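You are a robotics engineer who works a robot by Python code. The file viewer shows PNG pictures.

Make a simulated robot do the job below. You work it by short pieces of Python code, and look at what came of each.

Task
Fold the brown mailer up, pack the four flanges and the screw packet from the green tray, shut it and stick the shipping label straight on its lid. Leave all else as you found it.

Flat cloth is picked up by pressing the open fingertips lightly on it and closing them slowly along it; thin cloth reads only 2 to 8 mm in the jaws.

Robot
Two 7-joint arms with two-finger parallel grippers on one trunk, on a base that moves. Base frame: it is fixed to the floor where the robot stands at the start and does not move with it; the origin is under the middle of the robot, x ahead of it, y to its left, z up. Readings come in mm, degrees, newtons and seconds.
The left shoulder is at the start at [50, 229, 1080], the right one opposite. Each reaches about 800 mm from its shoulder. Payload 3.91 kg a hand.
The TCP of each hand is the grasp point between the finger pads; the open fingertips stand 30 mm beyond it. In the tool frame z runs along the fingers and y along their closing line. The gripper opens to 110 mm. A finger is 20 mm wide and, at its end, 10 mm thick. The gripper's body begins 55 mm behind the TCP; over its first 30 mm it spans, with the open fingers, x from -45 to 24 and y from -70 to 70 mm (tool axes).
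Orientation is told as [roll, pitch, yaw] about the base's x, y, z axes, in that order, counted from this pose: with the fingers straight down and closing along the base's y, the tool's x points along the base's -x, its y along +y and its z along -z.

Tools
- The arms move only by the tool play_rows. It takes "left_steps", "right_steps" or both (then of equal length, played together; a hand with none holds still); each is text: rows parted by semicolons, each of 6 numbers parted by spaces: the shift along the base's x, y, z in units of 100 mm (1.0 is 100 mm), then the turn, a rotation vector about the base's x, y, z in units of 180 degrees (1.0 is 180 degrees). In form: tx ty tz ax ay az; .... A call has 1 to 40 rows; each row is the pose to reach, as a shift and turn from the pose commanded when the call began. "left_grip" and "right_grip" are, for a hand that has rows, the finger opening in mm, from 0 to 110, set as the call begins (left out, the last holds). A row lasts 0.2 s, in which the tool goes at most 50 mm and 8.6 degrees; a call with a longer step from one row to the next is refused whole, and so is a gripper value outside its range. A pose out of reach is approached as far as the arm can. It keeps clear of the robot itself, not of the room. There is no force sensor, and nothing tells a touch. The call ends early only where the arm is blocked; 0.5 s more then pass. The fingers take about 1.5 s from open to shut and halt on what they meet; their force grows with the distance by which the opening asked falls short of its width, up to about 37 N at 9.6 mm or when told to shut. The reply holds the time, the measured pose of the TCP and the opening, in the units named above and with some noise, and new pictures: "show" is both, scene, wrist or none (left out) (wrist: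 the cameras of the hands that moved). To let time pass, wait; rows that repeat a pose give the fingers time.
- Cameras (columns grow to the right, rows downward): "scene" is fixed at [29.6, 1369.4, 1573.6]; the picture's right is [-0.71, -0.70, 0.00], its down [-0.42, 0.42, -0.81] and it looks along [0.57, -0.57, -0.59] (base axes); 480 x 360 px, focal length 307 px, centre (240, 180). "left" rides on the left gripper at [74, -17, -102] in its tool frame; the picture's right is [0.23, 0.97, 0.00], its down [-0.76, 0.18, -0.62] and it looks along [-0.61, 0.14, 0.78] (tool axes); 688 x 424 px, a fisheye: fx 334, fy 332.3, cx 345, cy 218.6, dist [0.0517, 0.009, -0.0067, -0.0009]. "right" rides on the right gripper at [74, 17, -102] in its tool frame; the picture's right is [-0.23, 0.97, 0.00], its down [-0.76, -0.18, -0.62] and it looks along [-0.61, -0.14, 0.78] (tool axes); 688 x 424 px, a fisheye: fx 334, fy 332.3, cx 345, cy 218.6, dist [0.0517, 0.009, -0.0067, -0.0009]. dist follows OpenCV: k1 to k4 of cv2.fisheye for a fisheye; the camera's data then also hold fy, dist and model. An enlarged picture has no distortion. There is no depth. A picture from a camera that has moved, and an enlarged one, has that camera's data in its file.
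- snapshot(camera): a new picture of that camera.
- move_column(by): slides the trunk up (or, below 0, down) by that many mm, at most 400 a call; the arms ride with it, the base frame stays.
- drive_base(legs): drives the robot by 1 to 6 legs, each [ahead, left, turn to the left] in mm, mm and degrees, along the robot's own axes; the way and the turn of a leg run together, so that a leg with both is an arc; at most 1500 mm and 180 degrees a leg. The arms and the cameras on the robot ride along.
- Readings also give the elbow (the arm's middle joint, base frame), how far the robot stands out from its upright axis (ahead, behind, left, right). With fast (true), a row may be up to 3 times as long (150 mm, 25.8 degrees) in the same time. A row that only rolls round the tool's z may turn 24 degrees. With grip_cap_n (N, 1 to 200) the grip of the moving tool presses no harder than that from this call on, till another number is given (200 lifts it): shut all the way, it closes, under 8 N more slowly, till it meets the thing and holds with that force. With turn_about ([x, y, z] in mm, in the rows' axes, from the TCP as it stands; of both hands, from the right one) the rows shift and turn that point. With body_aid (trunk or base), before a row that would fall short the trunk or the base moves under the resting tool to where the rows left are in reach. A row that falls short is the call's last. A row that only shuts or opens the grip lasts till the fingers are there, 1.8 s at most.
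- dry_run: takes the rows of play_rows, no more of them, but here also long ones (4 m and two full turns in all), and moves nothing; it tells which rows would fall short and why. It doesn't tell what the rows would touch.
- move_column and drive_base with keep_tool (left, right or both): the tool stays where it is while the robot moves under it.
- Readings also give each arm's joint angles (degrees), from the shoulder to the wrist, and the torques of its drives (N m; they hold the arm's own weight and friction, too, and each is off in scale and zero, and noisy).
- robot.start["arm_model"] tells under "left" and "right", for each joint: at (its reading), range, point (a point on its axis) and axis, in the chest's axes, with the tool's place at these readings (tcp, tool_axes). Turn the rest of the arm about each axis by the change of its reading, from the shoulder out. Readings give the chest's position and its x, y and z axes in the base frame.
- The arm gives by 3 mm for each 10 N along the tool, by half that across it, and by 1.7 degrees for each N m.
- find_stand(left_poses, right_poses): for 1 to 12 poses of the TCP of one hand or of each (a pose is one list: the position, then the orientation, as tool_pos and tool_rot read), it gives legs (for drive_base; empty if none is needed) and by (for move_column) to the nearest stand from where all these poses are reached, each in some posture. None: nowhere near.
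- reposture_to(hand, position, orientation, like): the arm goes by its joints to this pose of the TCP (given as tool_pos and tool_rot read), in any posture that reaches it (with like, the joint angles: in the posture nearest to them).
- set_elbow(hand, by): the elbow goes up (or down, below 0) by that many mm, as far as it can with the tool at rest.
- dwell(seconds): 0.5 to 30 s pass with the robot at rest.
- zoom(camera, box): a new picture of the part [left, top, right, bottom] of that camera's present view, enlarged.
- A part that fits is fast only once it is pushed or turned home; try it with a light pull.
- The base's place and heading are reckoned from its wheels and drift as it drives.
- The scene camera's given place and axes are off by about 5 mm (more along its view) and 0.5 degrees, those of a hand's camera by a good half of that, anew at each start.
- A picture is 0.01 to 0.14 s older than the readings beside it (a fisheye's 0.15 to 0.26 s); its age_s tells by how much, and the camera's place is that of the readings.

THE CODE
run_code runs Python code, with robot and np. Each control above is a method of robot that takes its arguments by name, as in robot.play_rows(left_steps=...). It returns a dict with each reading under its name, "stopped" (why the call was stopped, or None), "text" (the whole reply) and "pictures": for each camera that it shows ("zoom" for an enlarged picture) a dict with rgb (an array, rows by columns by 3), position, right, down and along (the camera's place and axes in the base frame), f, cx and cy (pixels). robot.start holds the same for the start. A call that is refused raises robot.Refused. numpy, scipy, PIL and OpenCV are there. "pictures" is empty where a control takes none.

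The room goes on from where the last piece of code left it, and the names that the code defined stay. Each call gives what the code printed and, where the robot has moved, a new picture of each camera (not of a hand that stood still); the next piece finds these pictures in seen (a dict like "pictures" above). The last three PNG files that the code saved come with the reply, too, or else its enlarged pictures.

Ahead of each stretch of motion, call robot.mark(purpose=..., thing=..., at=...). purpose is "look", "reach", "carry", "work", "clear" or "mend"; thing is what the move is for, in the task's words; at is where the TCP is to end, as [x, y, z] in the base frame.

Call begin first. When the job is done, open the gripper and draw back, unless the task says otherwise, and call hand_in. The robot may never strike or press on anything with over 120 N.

Request:
begin()

```text
The code runs in /workdir/runs/start0.
t: 0.0
left_tool_pos: [340.5, 423.2, 1080.6]
left_tool_rot: [0.0, -0.1, 0.1]
left_width: 109.9
left_joint angles: [6.2, 117.2, 9.5, 106.1, 120.7, -96.6, 18.9]
left_joint torques: [5.32, 9.01, 5.33, -4.13, 0.11, 0.05, -0.1]
left_elbow: [50.5, 504.4, 1224.7]
right_tool_pos: [345.9, 65.1, 1044.2]
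right_tool_rot: [0.0, 0.0, 0.0]
right_width: 110.1
right_joint angles: [101.9, 2.6, -73.8, 94.2, -76.4, 105.5, -84.9]
right_joint torques: [11.78, 1.76, 6.3, -1.19, 0.2, 0.11, -0.05]
right_elbow: [353.3, -225.8, 1147.3]
trunk travel left (down, up): [-300.0, 203.0]
robot x, y, heading: [-2.5, 1.2, -0.1]
stands out: [412.0, 295.0, 573.0, 295.0]
chest position: [-0.2, 0.0, 1080.4]
chest axes: [[1.0, 0.0, 0.0], [0.0, 1.0, 0.0], [0.0, 0.0, 1.0]]
at 0 s; pictures: scene, right, left
```

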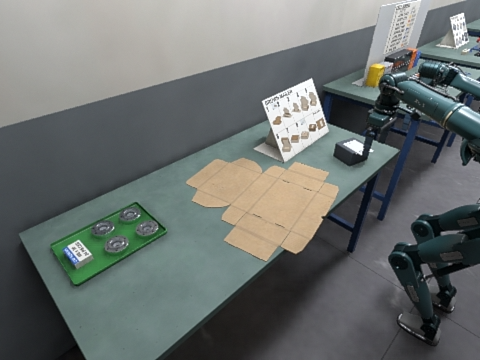

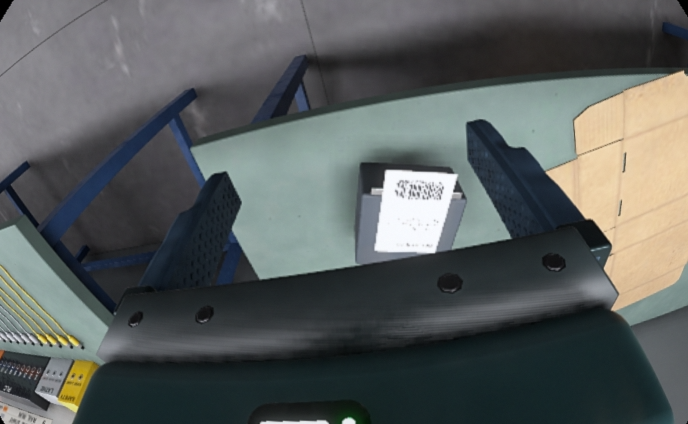

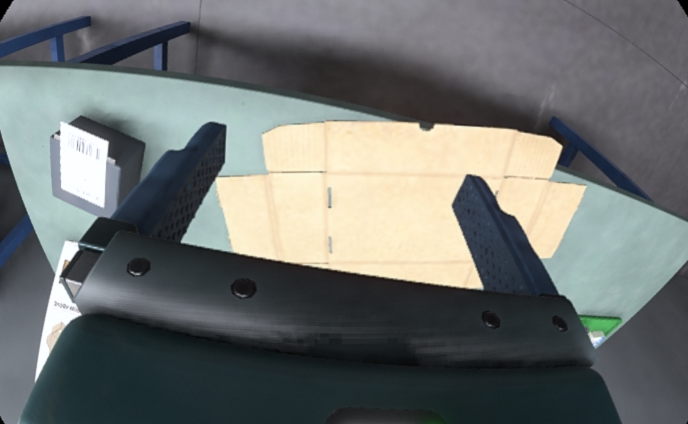

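```python
import json
print({k:(v if k not in('pictures','text') else None) for k,v in robot.start.items()})
for k,v in robot.start['pictures'].items(): print(k,{a:b for a,b in v.items() if a!='rgb'})
r=robot.zoom(camera='scene',box=[250,70,340,170])
r=robot.zoom(camera='scene',box=[175,145,350,275])
r=robot.zoom(camera='scene',box=[40,190,180,295])
```

```text
{'stopped': None, 'text': None, 't': 0.0, 'left_tool_pos': [340.5, 423.2, 1080.6], 'left_tool_rot': [0.0, -0.1, 0.1], 'left_width': 109.9, 'left_joint angles': [6.2, 117.2, 9.5, 106.1, 120.7, -96.6, 18.9], 'left_joint torques': [5.32, 9.01, 5.33, -4.13, 0.11, 0.05, -0.1], 'left_elbow': [50.5, 504.4, 1224.7], 'right_tool_pos': [345.9, 65.1, 1044.2], 'right_tool_rot': [0.0, 0.0, 0.0], 'right_width': 110.1, 'right_joint angles': [101.9, 2.6, -73.8, 94.2, -76.4, 105.5, -84.9], 'right_joint torques': [11.78, 1.76, 6.3, -1.19, 0.2, 0.11, -0.05], 'right_elbow': [353.3, -225.8, 1147.3], 'trunk travel left (down, up)': [-300.0, 203.0], 'robot x, y, heading': [-2.5, 1.2, -0.1], 'stands out': [412.0, 295.0, 573.0, 295.0], 'chest position': [-0.2, 0.0, 1080.4], 'chest axes': [[1.0, 0.0, 0.0], [0.0, 1.0, 0.0], [0.0, 0.0, 1.0]], 'pictures': None, 'arm_model': {'left': {'at': [6.18, 117.23, 9.5, 106.13, 120.66, -96.6, 18.86], 'range': [[-66.0, 170.0], [-23.0, 147.0], [-147.0, 147.0], [2.0, 144.0], [-164.0, 164.0], [-115.0, 115.0], [-172.0, 172.0]], 'point': [[50.0, 164.6, 0.0], [50.0, 229.0, 0.0], [45.4, 311.7, 42.3], [54.0, 503.1, 146.1], [148.7, 489.1, 167.3], [340.6, 423.9, 191.0], [340.6, 424.0, 136.0]], 'axis': [[0.0, -1.0, 0.0], [0.9942, 0.0, 0.1077], [0.0493, -0.8892, -0.4549], [0.2585, 0.4513, -0.8541], [-0.9405, 0.3195, -0.1158], [-0.3216, -0.9469, -0.0006], [-0.0011, -0.0003, 1.0]], 'slides': [False, False, False, False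, False, False, False], 'tcp': [340.8, 424.0, 1.0], 'tool_axes': [[-1.0, -0.0017, -0.0011], [-0.0017, 1.0, 0.0003], [0.0011, 0.0003, -1.0]]}, 'right': {'at': [101.9, 2.59, -73.76, 94.16, -76.43, 105.46, -84.88], 'range': [[-66.0, 170.0], [-23.0, 147.0], [-147.0, 147.0], [2.0, 144.0], [-164.0, 164.0], [-115.0, 115.0], [-172.0, 172.0]], 'point': [[50.0, -164.6, 0.0], [50.0, -229.0, 0.0], [140.9, -233.2, 19.2], [352.7, -223.8, 69.5], [363.9, -131.2, 99.6], [346.3, 64.7, 154.1], [346.3, 64.7, 99.1]], 'axis': [[0.0, -1.0, 0.0], [0.2062, 0.0, -0.9785], [0.9775, -0.0451, 0.206], [-0.2103, -0.2794, 0.9369], [-0.0862, 0.9599, 0.2669], [-0.996, -0.0895, 0.0001], [-0.0002, 0.0002, -1.0]], 'slides': [False, False, False, False, False, False, False], 'tcp': [346.3, 64.7, -35.9], 'tool_axes': [[-1.0, -0.0002, 0.0002], [-0.0002, 1.0, 0.0002], [-0.0002, 0.0002, -1.0]]}}}
scene {'position': array([  29.6, 1369.4, 1573.6]), 'right': array([-0.7093, -0.7049,  0.    ]), 'down': array([-0.4175,  0.4201, -0.8057]), 'along': array([ 0.568 , -0.5715, -0.5923]), 'f': 307.0, 'cx': 240.0, 'cy': 180.0, 'age_s': 0.133}
right {'position': array([ 272.8,   81.7, 1147. ]), 'right': array([2.253e-01, 9.743e-01, 5.000e-04]), 'down': array([ 0.7624, -0.1767,  0.6225]), 'along': array([ 0.6066, -0.1399, -0.7826]), 'f': 334.0, 'cx': 345.0, 'cy': 218.6, 'fy': 332.3, 'dist': array([ 0.0517,  0.009 , -0.0067, -0.0009]), 'model': 'fisheye', 'age_s': 0.249}
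left {'position': array([ 266.6,  406.6, 1183.8]), 'right': array([-2.285e-01,  9.735e-01,  9.000e-04]), 'down': array([0.7602, 0.1778, 0.6249]), 'along': array([ 0.6081,  0.1435, -0.7808]), 'f': 334.0, 'cx': 345.0, 'cy': 218.6, 'fy': 332.3, 'dist': array([ 0.0517,  0.009 , -0.0067, -0.0009]), 'model': 'fisheye', 'age_s': 0.259}
at 0 s; pictures: 002_zoom.png, 003_zoom.png, 004_zoom.png
```

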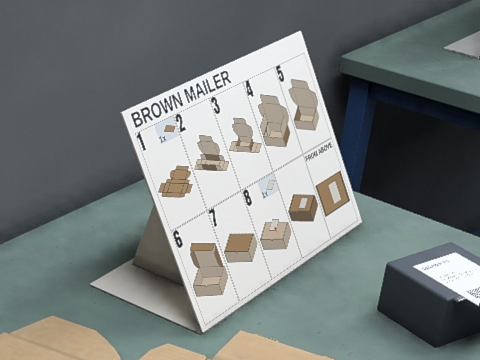

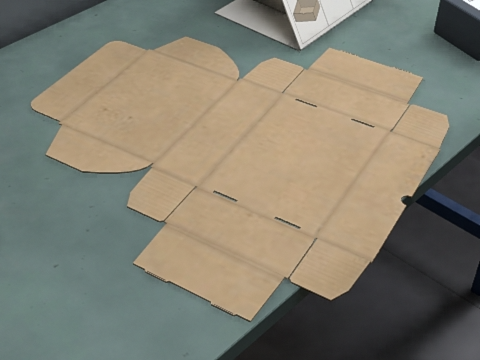

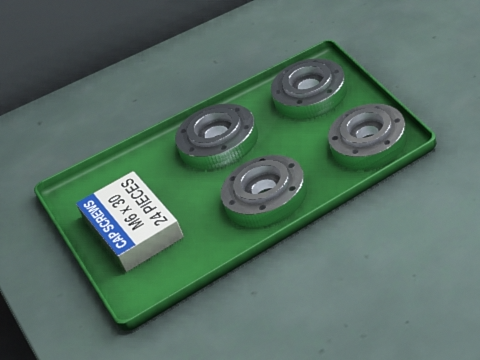

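```python
from PIL import Image
def z(cam,box,name=None,scale=2):
    r=robot.zoom(camera=cam,box=box)
    p=r['pictures']['zoom']
    if name:
        im=Image.fromarray(p['rgb']); im=im.resize((im.width*scale,im.height*scale),Image.LANCZOS); im.save(name)
    return p
p=z('scene',[262,86,332,139],'a.png',3)
p=z('scene',[265,110,335,163],'b.png',3)
print(p['rgb'].shape,{a:b for a,b in p.items() if a!='rgb'})
p=z('scene',[325,125,385,170],'c.png',2)
```

```text
(360, 480, 3) {'position': array([  29.6, 1369.4, 1573.6]), 'right': array([-0.7093, -0.7049,  0.    ]), 'down': array([-0.4175,  0.4201, -0.8057]), 'along': array([ 0.568 , -0.5715, -0.5923]), 'f': 2085.2, 'cx': -167.5, 'cy': 475.5, 'age_s': 0.133}
at 0 s; pictures: a.png, b.png, c.png
```

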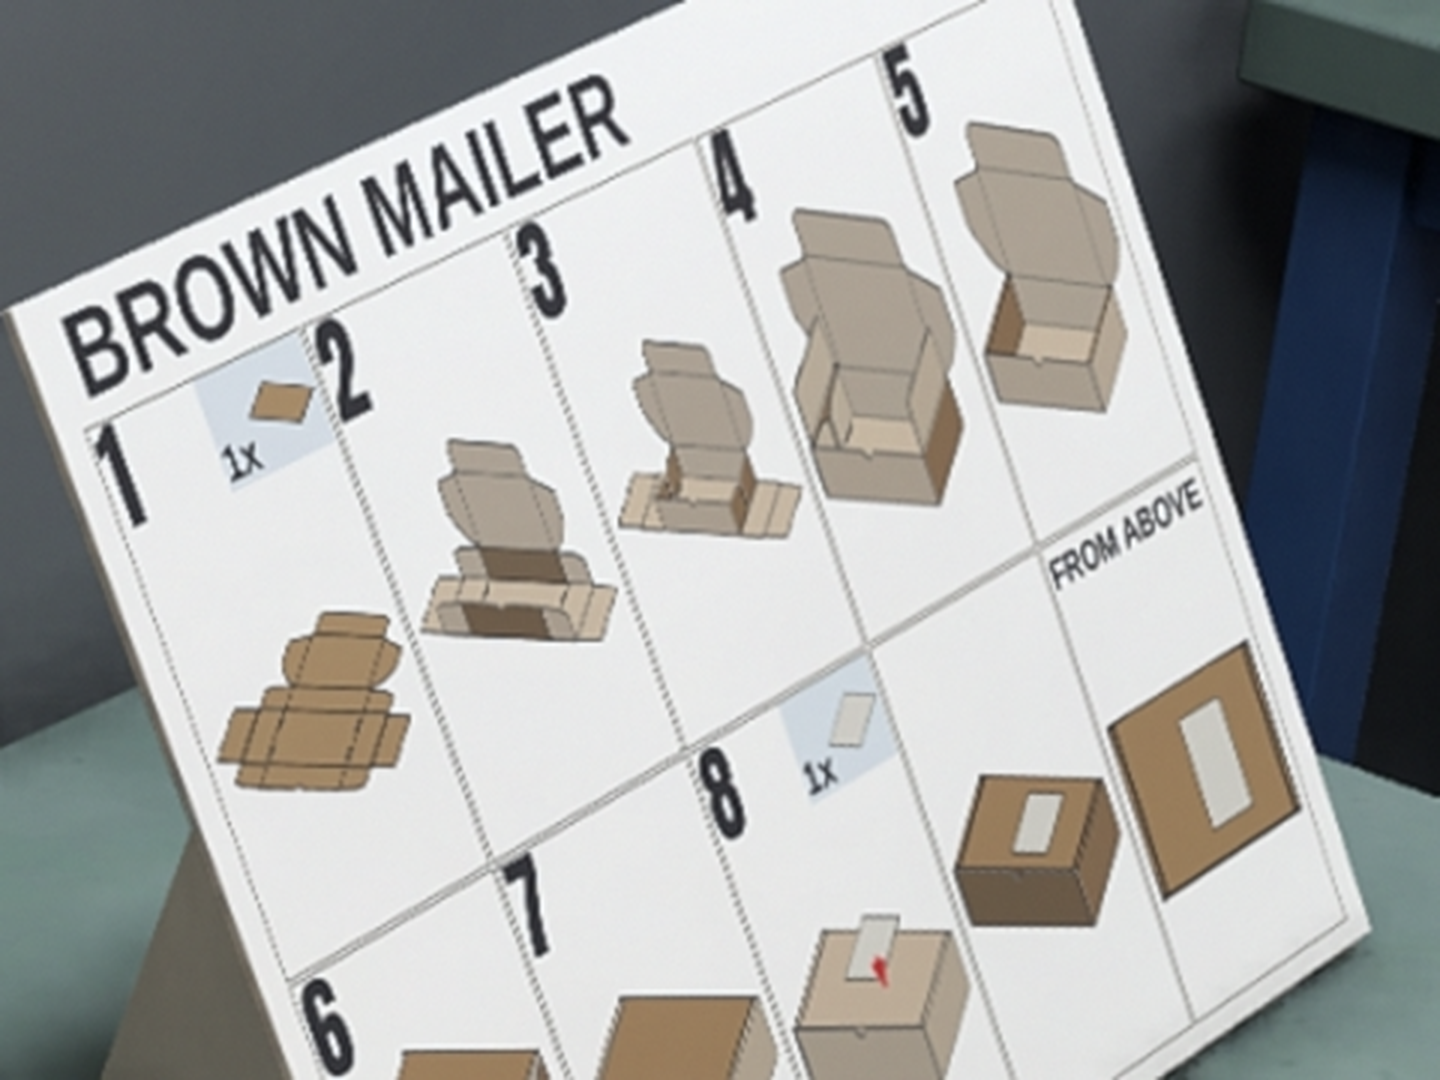

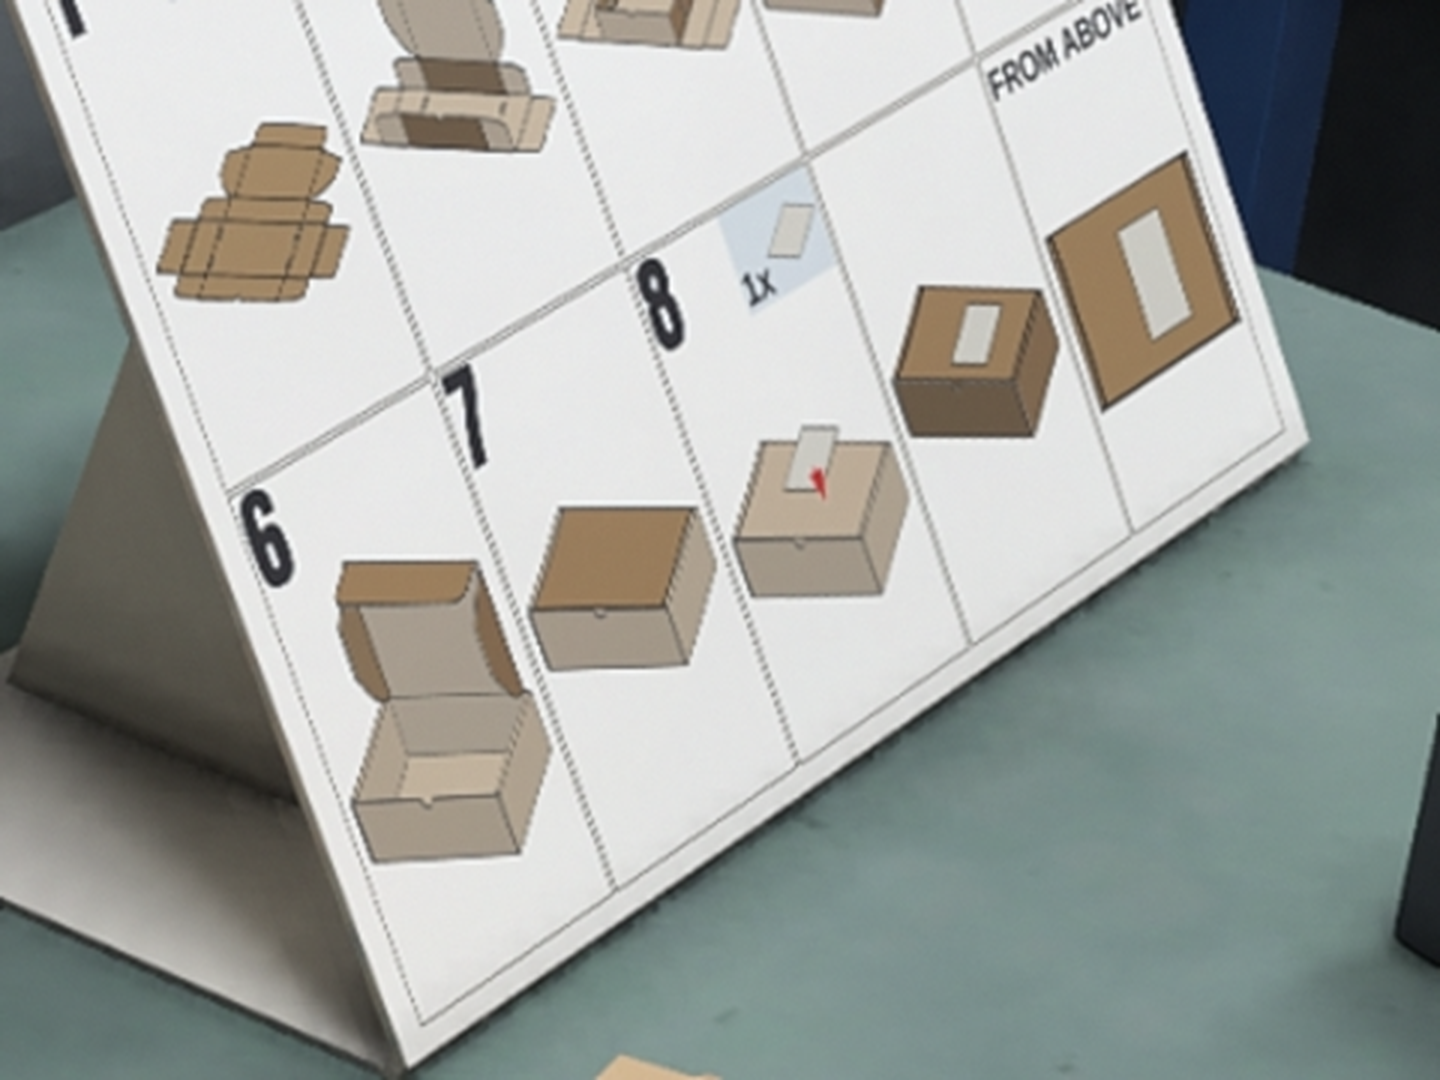

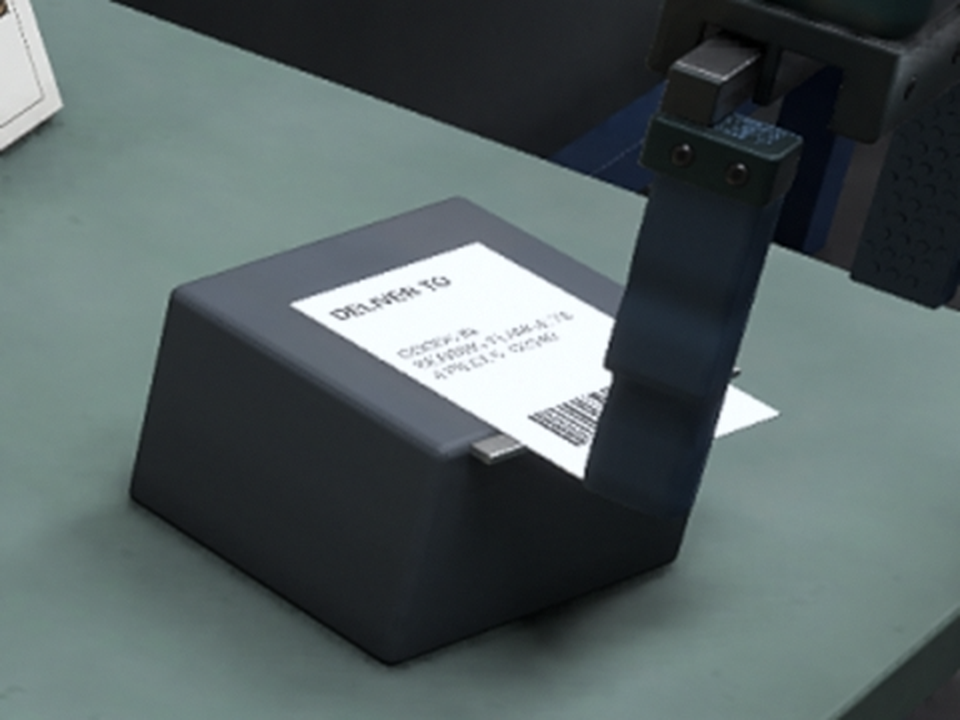

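```python
import cv2
from scipy.spatial.transform import Rotation as Rot
np.set_printoptions(precision=1,suppress=True,linewidth=160)
def ray(p,u,v):
    if p.get('model')=='fisheye':
        K=np.array([[p['f'],0,p['cx']],[0,p['fy'],p['cy']],[0,0,1.]])
        xd=(u-p['cx'])/p['f']; yd=(v-p['cy'])/p['fy']; td=np.hypot(xd,yd); t=td; k=p['dist']
        for i in range(20):
            f=t*(1+k[0]*t**2+k[1]*t**4+k[2]*t**6+k[3]*t**8)-td
            df=1+3*k[0]*t**2+5*k[1]*t**4+7*k[2]*t**6+9*k[3]*t**8
            t-=f/df
        s=np.sin(t)/max(td,1e-9); c=np.array([xd*s,yd*s,np.cos(t)])
    else:
        c=np.array([(u-p['cx'])/p['f'],(v-p['cy'])/p.get('fy',p['f']),1.])
    d=c[0]*np.array(p['right'])+c[1]*np.array(p['down'])+c[2]*np.array(p['along'])
    return np.array(p['position'],float),d/np.linalg.norm(d)
def proj(p,X):
    X=np.atleast_2d(np.array(X,float))-p['position']
    x=X@p['right'];y=X@p['down'];zz=X@p['along']
    if p.get('model')=='fisheye':
        r=np.hypot(x,y);t=np.arctan2(r,zz);k=p['dist']
        td=t*(1+k[0]*t**2+k[1]*t**4+k[2]*t**6+k[3]*t**8)
        return np.c_[p['cx']+p['f']*td*x/np.maximum(r,1e-9),p['cy']+p['fy']*td*y/np.maximum(r,1e-9)]
    return np.c_[p['cx']+p['f']*x/zz,p['cy']+p.get('fy',p['f'])*y/zz]
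def onz(p,u,v,h):
    o,d=ray(p,u,v); return o+d*(h-o[2])/d[2]
def tri(*obs):
    A=np.zeros((3,3));b=np.zeros(3);rs=[]
    for p,u,v in obs:
        o,d=ray(p,u,v);M=np.eye(3)-np.outer(d,d);A+=M;b+=M@o;rs.append((o,M))
    X=np.linalg.solve(A,b)
    return X,[round(float(np.linalg.norm(M@(X-o))),1) for o,M in rs]
def save(p,name,scale=2,grid=0):
    im=cv2.resize(p['rgb'],None,fx=scale,fy=scale,interpolation=cv2.INTER_CUBIC)
    Image.fromarray(im).save(name)
S1=z('scene',[175,145,350,275]); save(S1,'a.png',3)
L1=z('left',[200,100,420,290]); save(L1,'b.png',2)
L2=z('left',[400,100,620,290]); save(L2,'c.png',2)
for p in (S1,L1,L2): print(p['rgb'].shape,{a:b for a,b in p.items() if a!='rgb'})
```

```text
(360, 480, 3) {'position': array([  29.6, 1369.4, 1573.6]), 'right': array([-0.7, -0.7,  0. ]), 'down': array([-0.4,  0.4, -0.8]), 'along': array([ 0.6, -0.6, -0.6]), 'f': 842.0, 'cx': 178.3, 'cy': 97.7, 'age_s': 0.133}
(688, 688, 3) {'position': array([ 266.6,  406.6, 1183.8]), 'right': array([-0.2,  1. ,  0. ]), 'down': array([0.8, 0.2, 0.6]), 'along': array([ 0.6,  0.1, -0.8]), 'f': 964.8, 'cx': 459.8, 'cy': 421.9, 'age_s': 0.259}
(688, 688, 3) {'position': array([ 266.6,  406.6, 1183.8]), 'right': array([-0.2,  1. ,  0. ]), 'down': array([0.8, 0.2, 0.6]), 'along': array([ 0.6,  0.1, -0.8]), 'f': 760.5, 'cx': -126.6, 'cy': 417.2, 'age_s': 0.259}
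at 0 s; pictures: a.png, b.png, c.png
```

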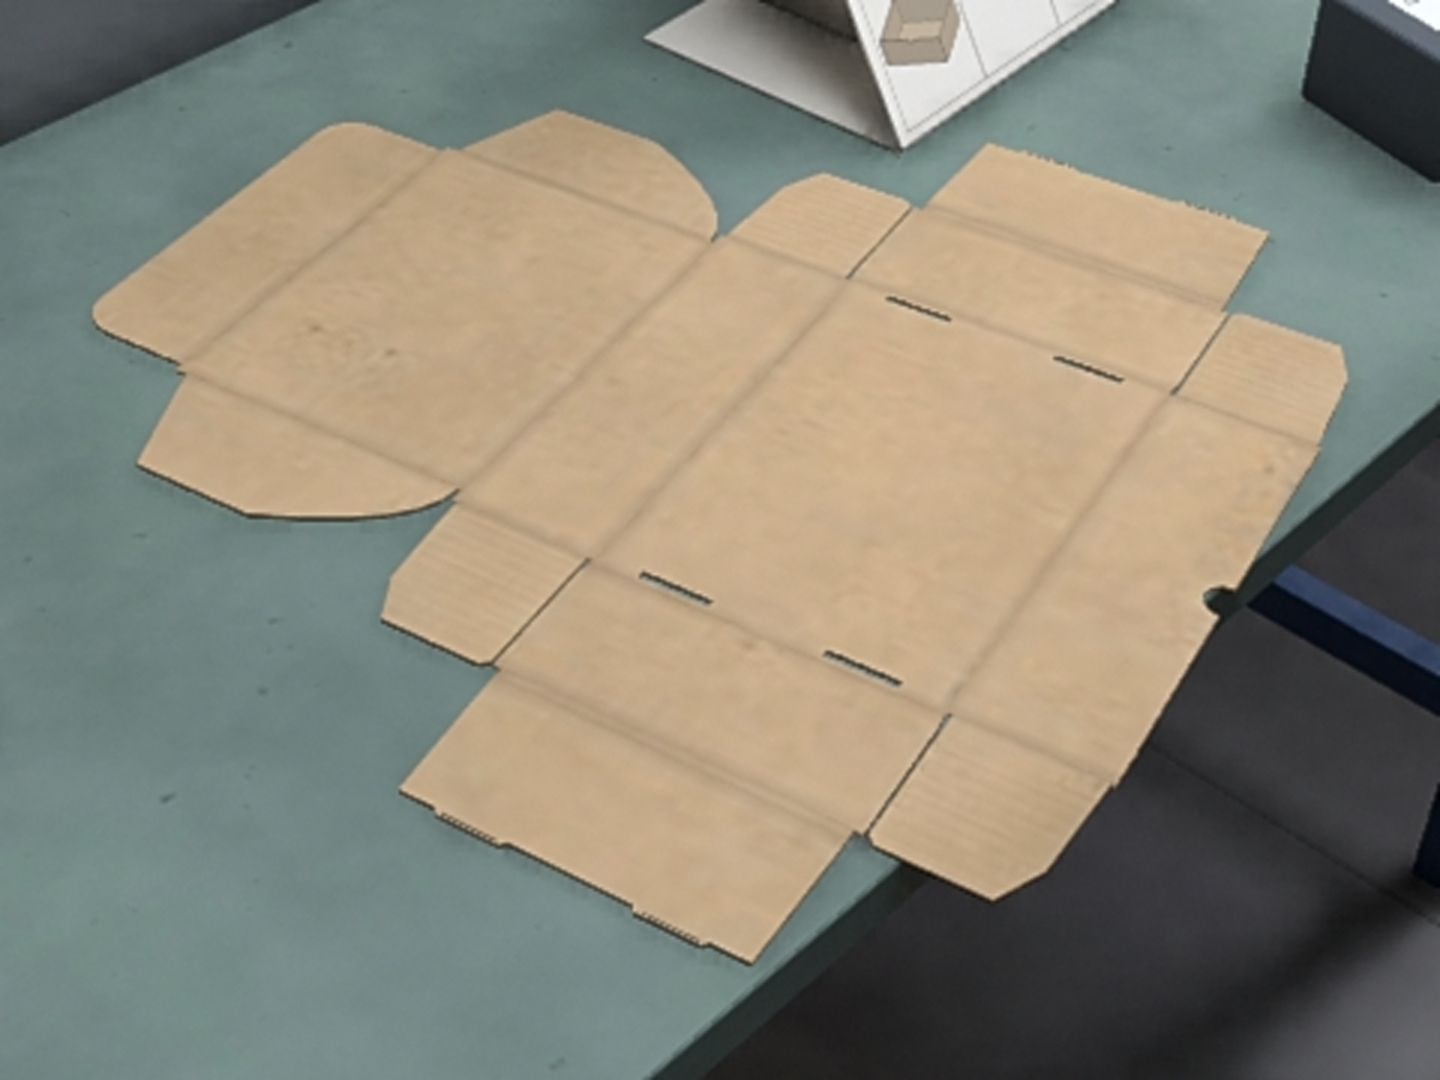

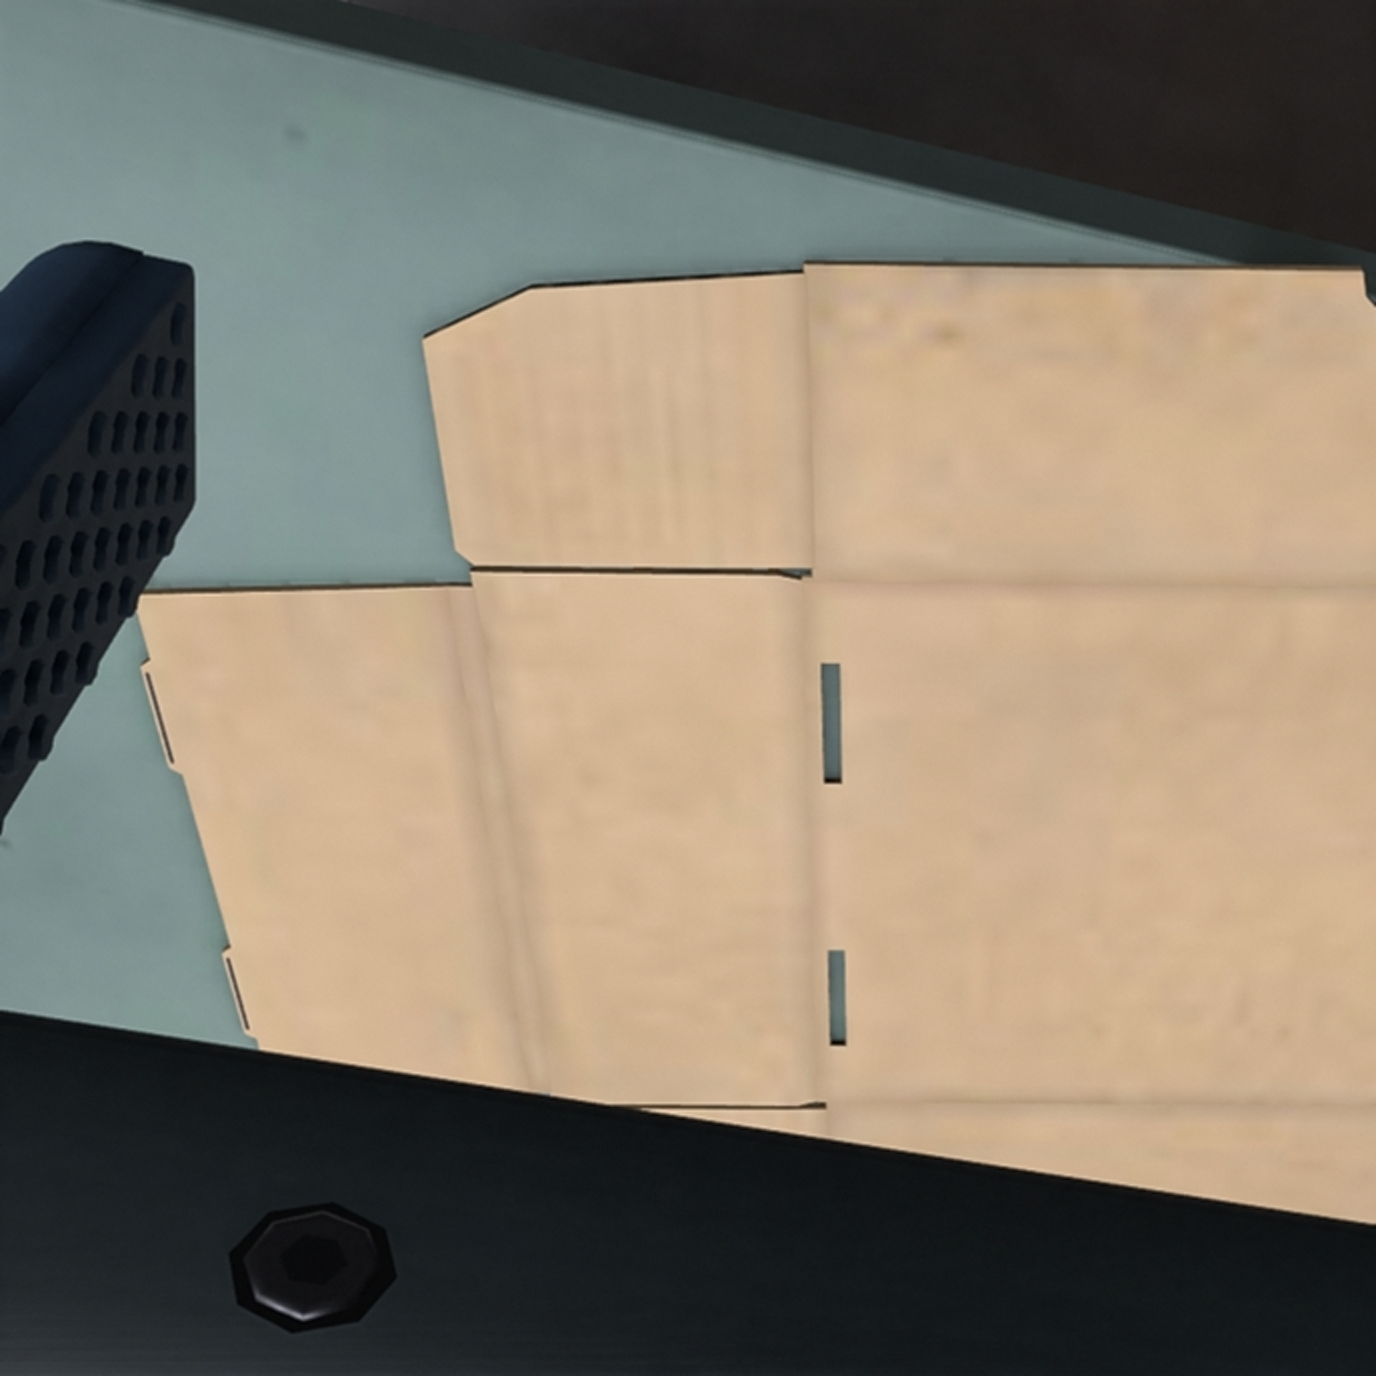

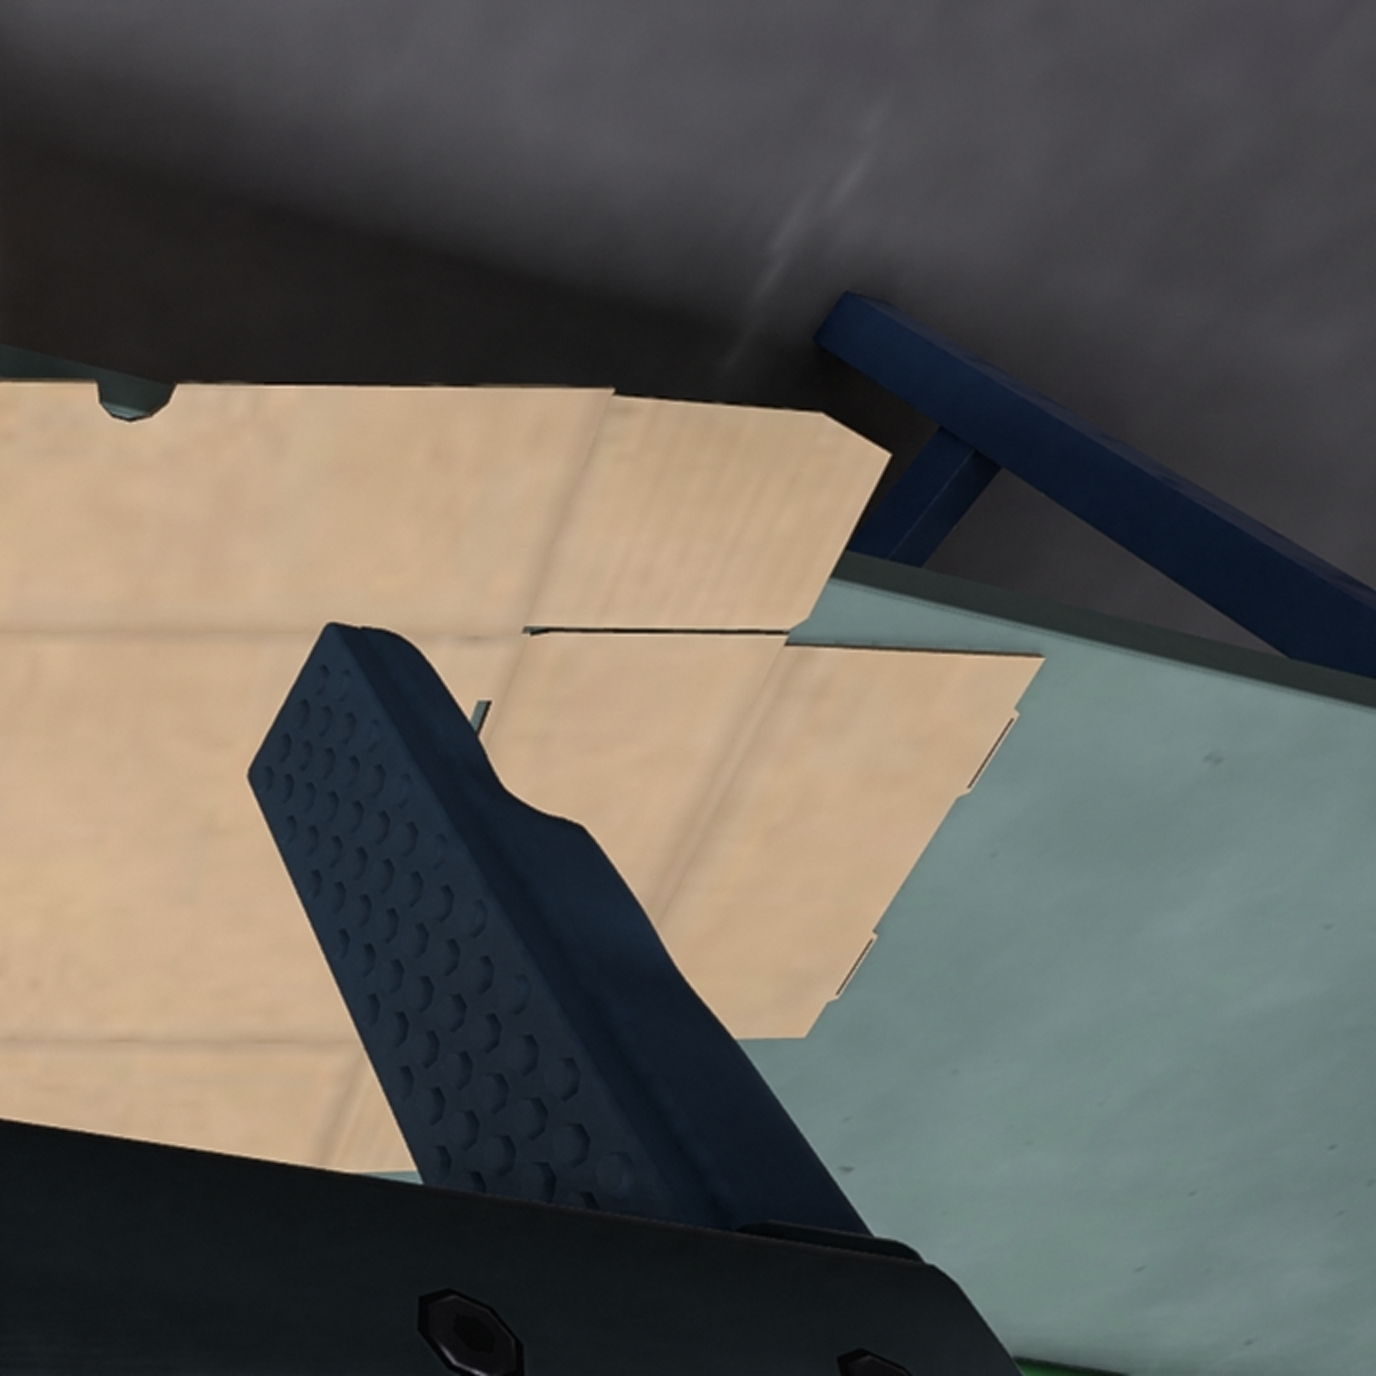

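```python
np.set_printoptions(precision=2,suppress=True,linewidth=160)
pairs={'FR ear tip':((1342,346),L1,(425,339)),
'FR ear chamfer':((1347,381),L1,(531,289)),
'F wall R top':((1320,446),L1,(805,264)),
'R inner front corner':((1269,233),L1,(139,596)),
'R slot front start':((1122,380),L1,(831,663)),
'R slot back end':((888,298),L1,(838,1045)),
'FL ear tip':((994,899),L2,(891,455)),
'FL ear chamfer':((1046,871),L2,(824,412)),
'F wall L top':((1119,786),L2,(613,389)),
'L inner front':((752,961),L2,(1044,657)),
'L inner back':((400,790),L2,(806,1037)),
}
for k,(a,L,b) in pairs.items():
    print(k,tri((S1,a[0]/3,a[1]/3),(L,b[0]/2,b[1]/2)))
R1=z('right',[540,50,688,320]); save(R1,'a.png',2)
R2=z('right',[340,140,490,280]); save(R2,'b.png',2)
L3=z('left',[35,100,165,230]); save(L3,'c.png',2)
```

```text
FR ear tip (array([465.07, 341.34, 779.43]), [1.6, 1.6])
FR ear chamfer (array([449.23, 362.69, 777.12]), [1.6, 1.6])
F wall R top (array([430.26, 420.03, 778.46]), [0.8, 0.8])
R inner front corner (array([546.72, 279.03, 780.1 ]), [2.0, 2.0])
R slot front start (array([528.5 , 446.06, 780.09]), [1.1, 1.1])
R slot back end (array([656.53, 474.62, 780.94]), [1.8, 1.8])
FL ear tip (array([372.35, 764.7 , 780.47]), [0.5, 0.5])
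FL ear chamfer (array([365.88, 738.06, 780.27]), [0.2, 0.2])
F wall L top (array([372.7 , 677.55, 779.14]), [1.1, 1.1])
L inner front (array([419.91, 856.66, 781.03]), [0.0, 0.0])
L inner back (array([582.82, 893.32, 781.97]), [0.8, 0.8])
at 0 s; pictures: a.png, b.png, c.png
```

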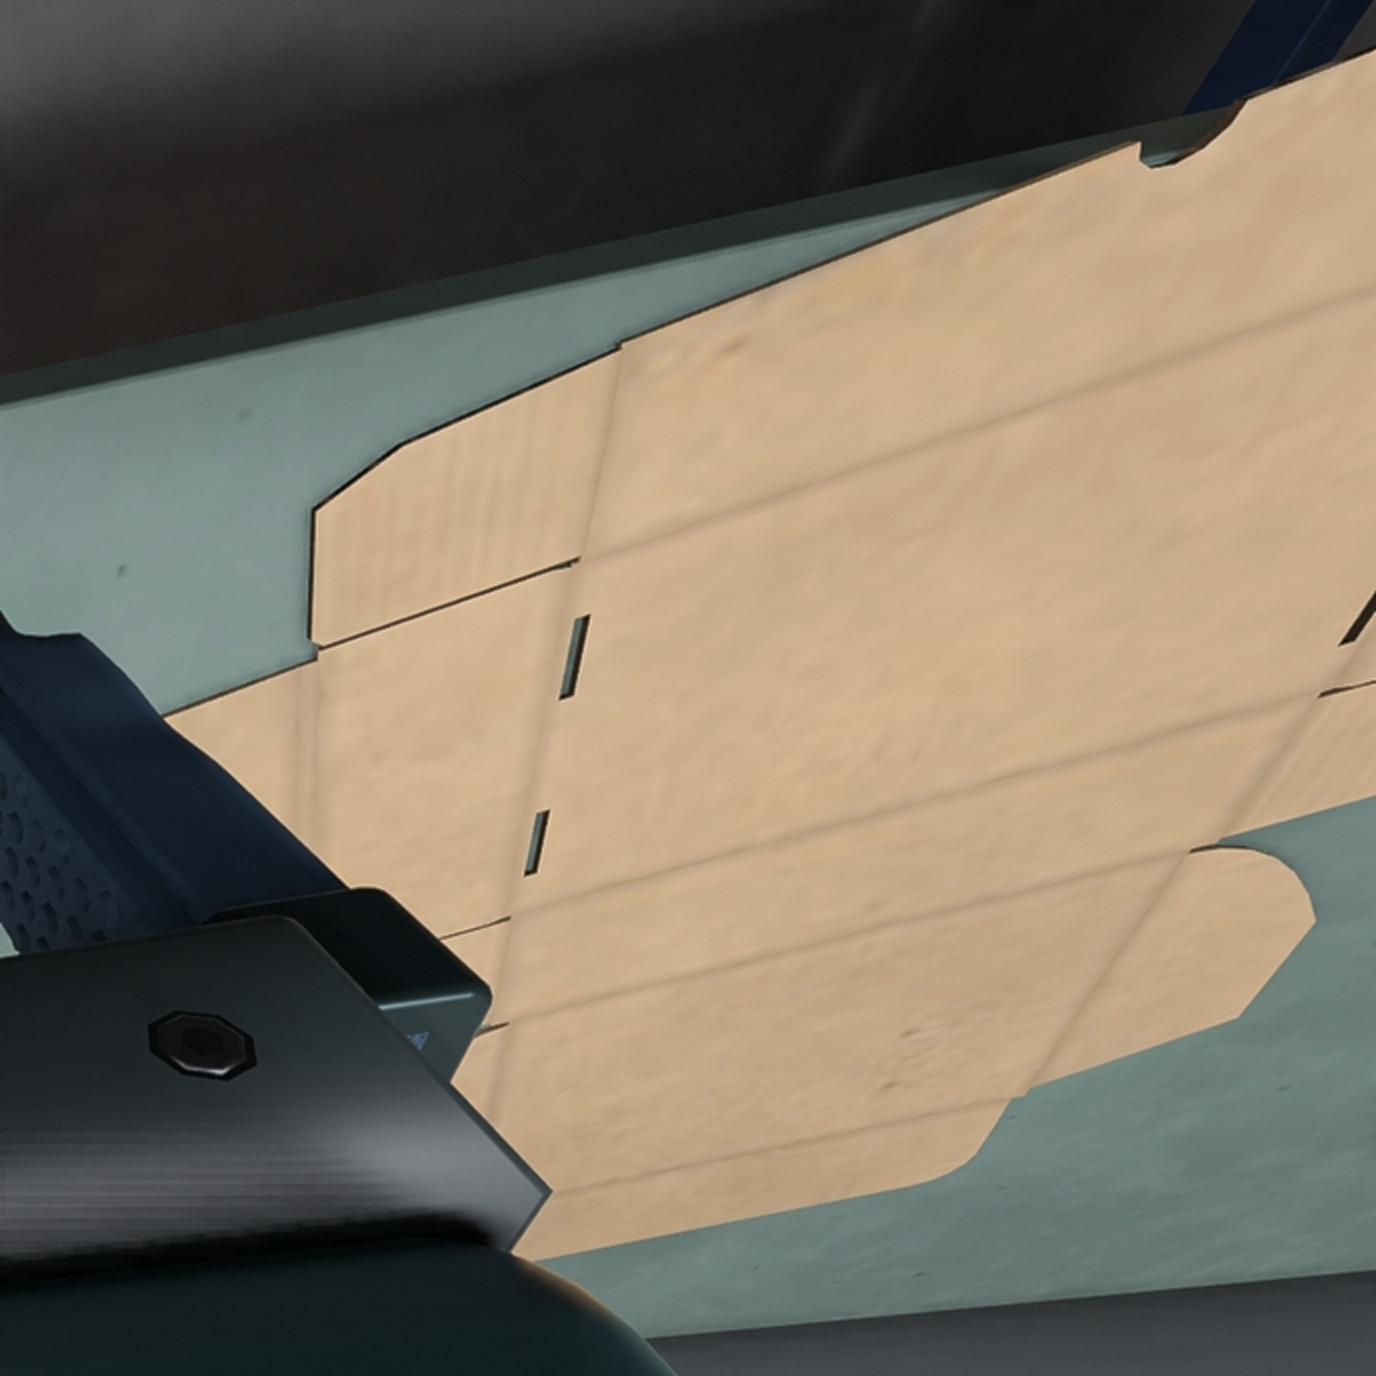

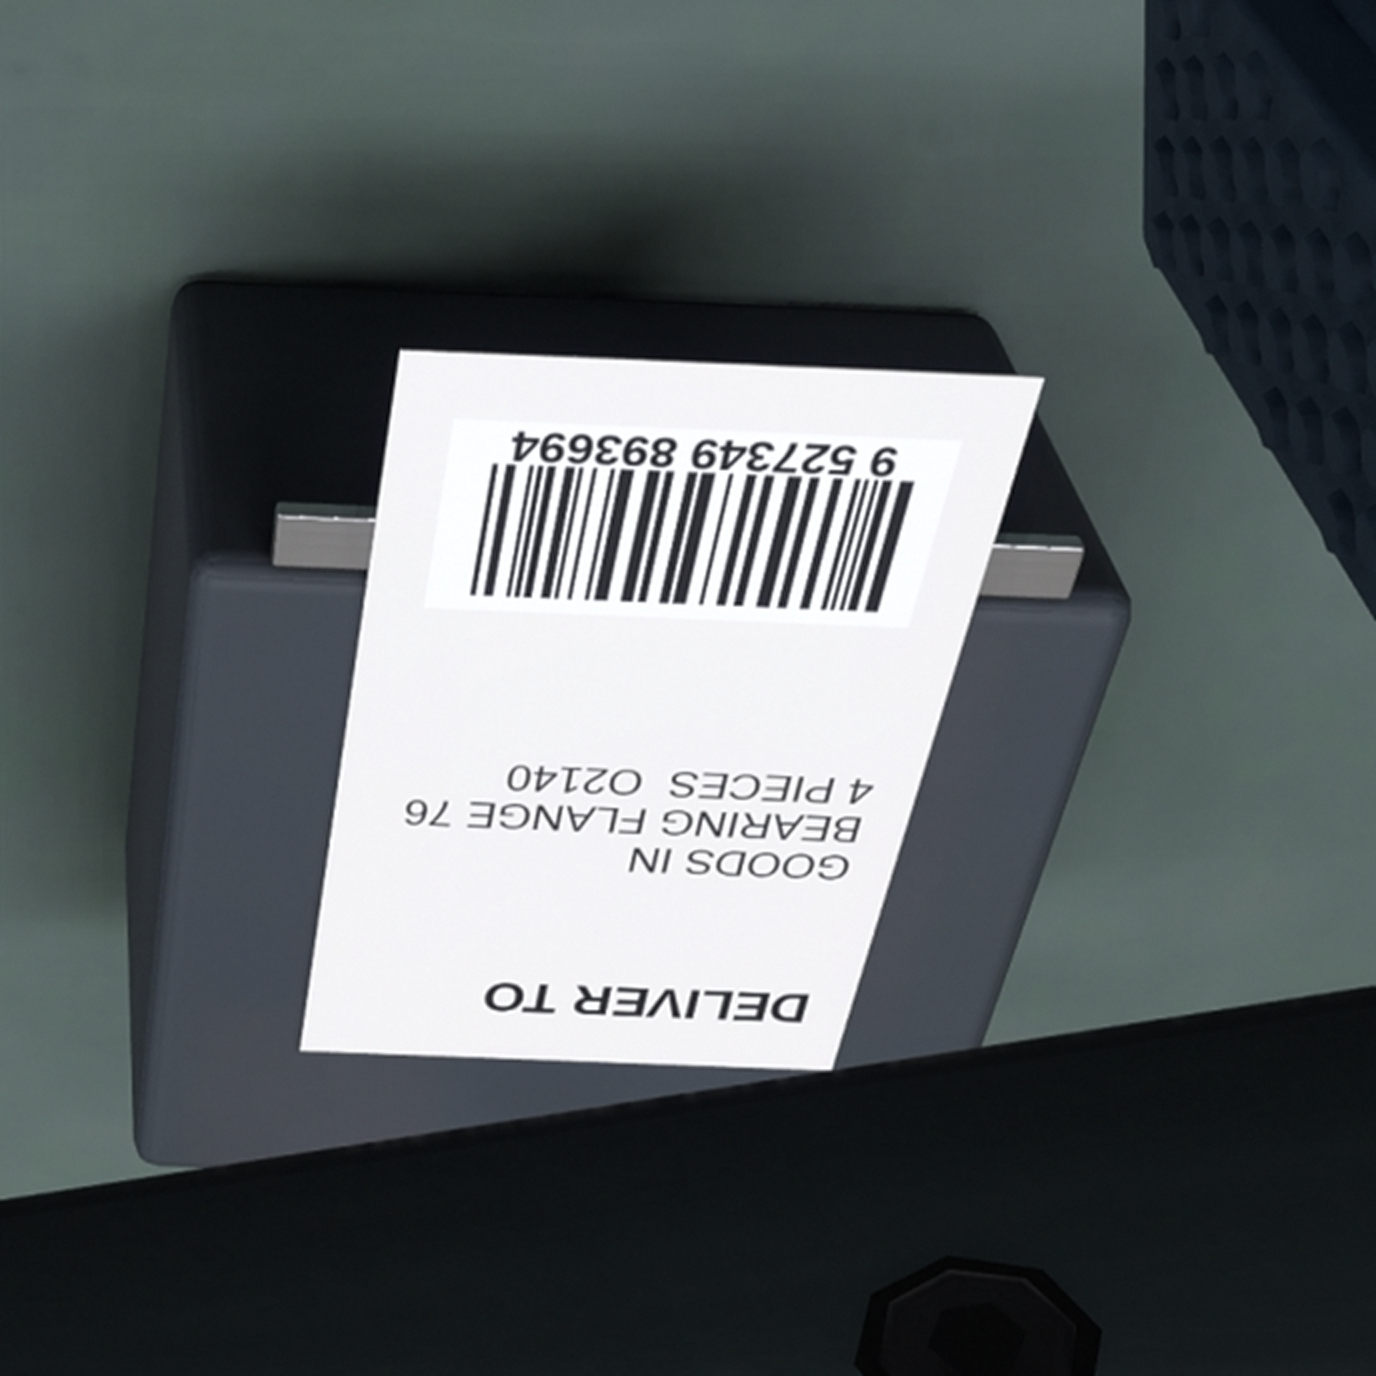

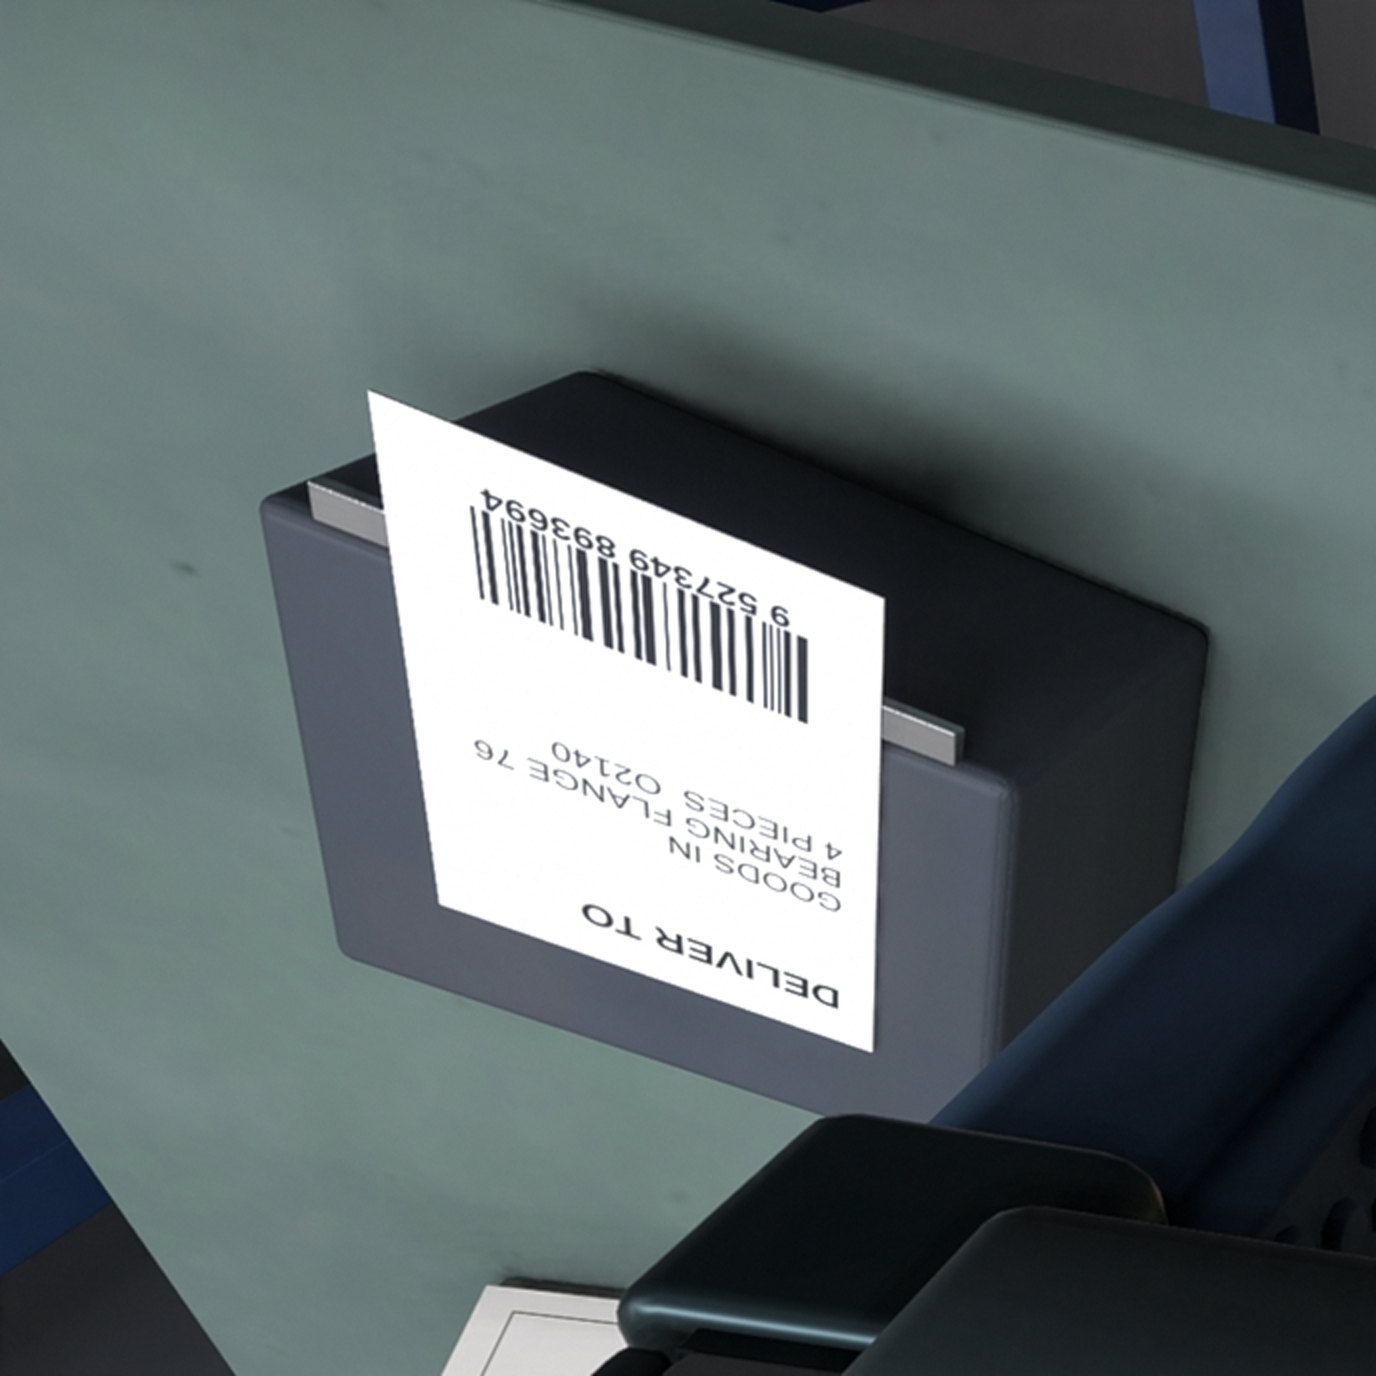

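```python
def ortho(ps,org,ang,xr,yr,h,sc=2,name=None,grid=50):
    # image: up = +x', left = +y'
    a=np.radians(ang);ex=np.array([np.cos(a),np.sin(a),0]);ey=np.array([-np.sin(a),np.cos(a),0])
    xs=np.arange(xr[1],xr[0],-1/sc);ys=np.arange(yr[1],yr[0],-1/sc)
    X,Y=np.meshgrid(xs,ys,indexing='ij')
    P=np.array([org[0],org[1],h])+X[...,None]*ex+Y[...,None]*ey
    out=np.zeros(X.shape+(3,),np.uint8)
    for p in ps:
        uv=proj(p,P.reshape(-1,3)).reshape(X.shape+(2,)).astype(np.float32)-0.5
        H,W=p['rgb'].shape[:2]
        m=(uv[...,0]>0)&(uv[...,0]<W-1)&(uv[...,1]>0)&(uv[...,1]<H-1)&(((P-p['position'])@p['along']>0)|(p.get('model')=='fisheye'))
        im=cv2.remap(p['rgb'],uv[...,0],uv[...,1],cv2.INTER_CUBIC)
        out[m]=im[m]
    if grid:
        ov=out.copy()
        for x in np.arange(np.ceil(xr[0]/grid)*grid,xr[1],grid):
            r=int((xr[1]-x)*sc);cv2.line(ov,(0,r),(out.shape[1],r),(0,0,255),1)
        for y in np.arange(np.ceil(yr[0]/grid)*grid,yr[1],grid):
            c=int((yr[1]-y)*sc);cv2.line(ov,(c,0),(c,out.shape[0]),(0,0,255),1)
        out=cv2.addWeighted(out,.7,ov,.3,0)
        for x in np.arange(np.ceil(xr[0]/grid)*grid,xr[1],grid):
            cv2.putText(out,str(int(x)),(2,int((xr[1]-x)*sc)-2),0,.45,(255,255,0),1)
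        for y in np.arange(np.ceil(yr[0]/grid)*grid,yr[1],grid):
            cv2.putText(out,str(int(y)),(int((yr[1]-y)*sc)+2,12),0,.45,(255,255,0),1)
    if name: Image.fromarray(out).save(name)
    return out
tiles=[z('scene',[u,v,u+80,v+60]) for u in (170,230,290) for v in (145,190,235)]
org=np.array([564.,584.]);ang=12.6
ortho(tiles,org,ang,(-200,480),(-330,330),780,2,'a.png');
ortho([L2,L1],org,ang,(-200,200),(-330,330),780,2,'b.png');
tl=[robot.snapshot(camera='scene')['pictures']['scene']]+[z('scene',[u,v,u+160,v+120]) for u in (0,120,240) for v in (100,200,240)]
ortho(tl,(0,0),0,(300,1250),(-200,1650),778,0.75,'c.png',100);
```

```text
at 0 s; pictures: a.png, b.png, c.png
```

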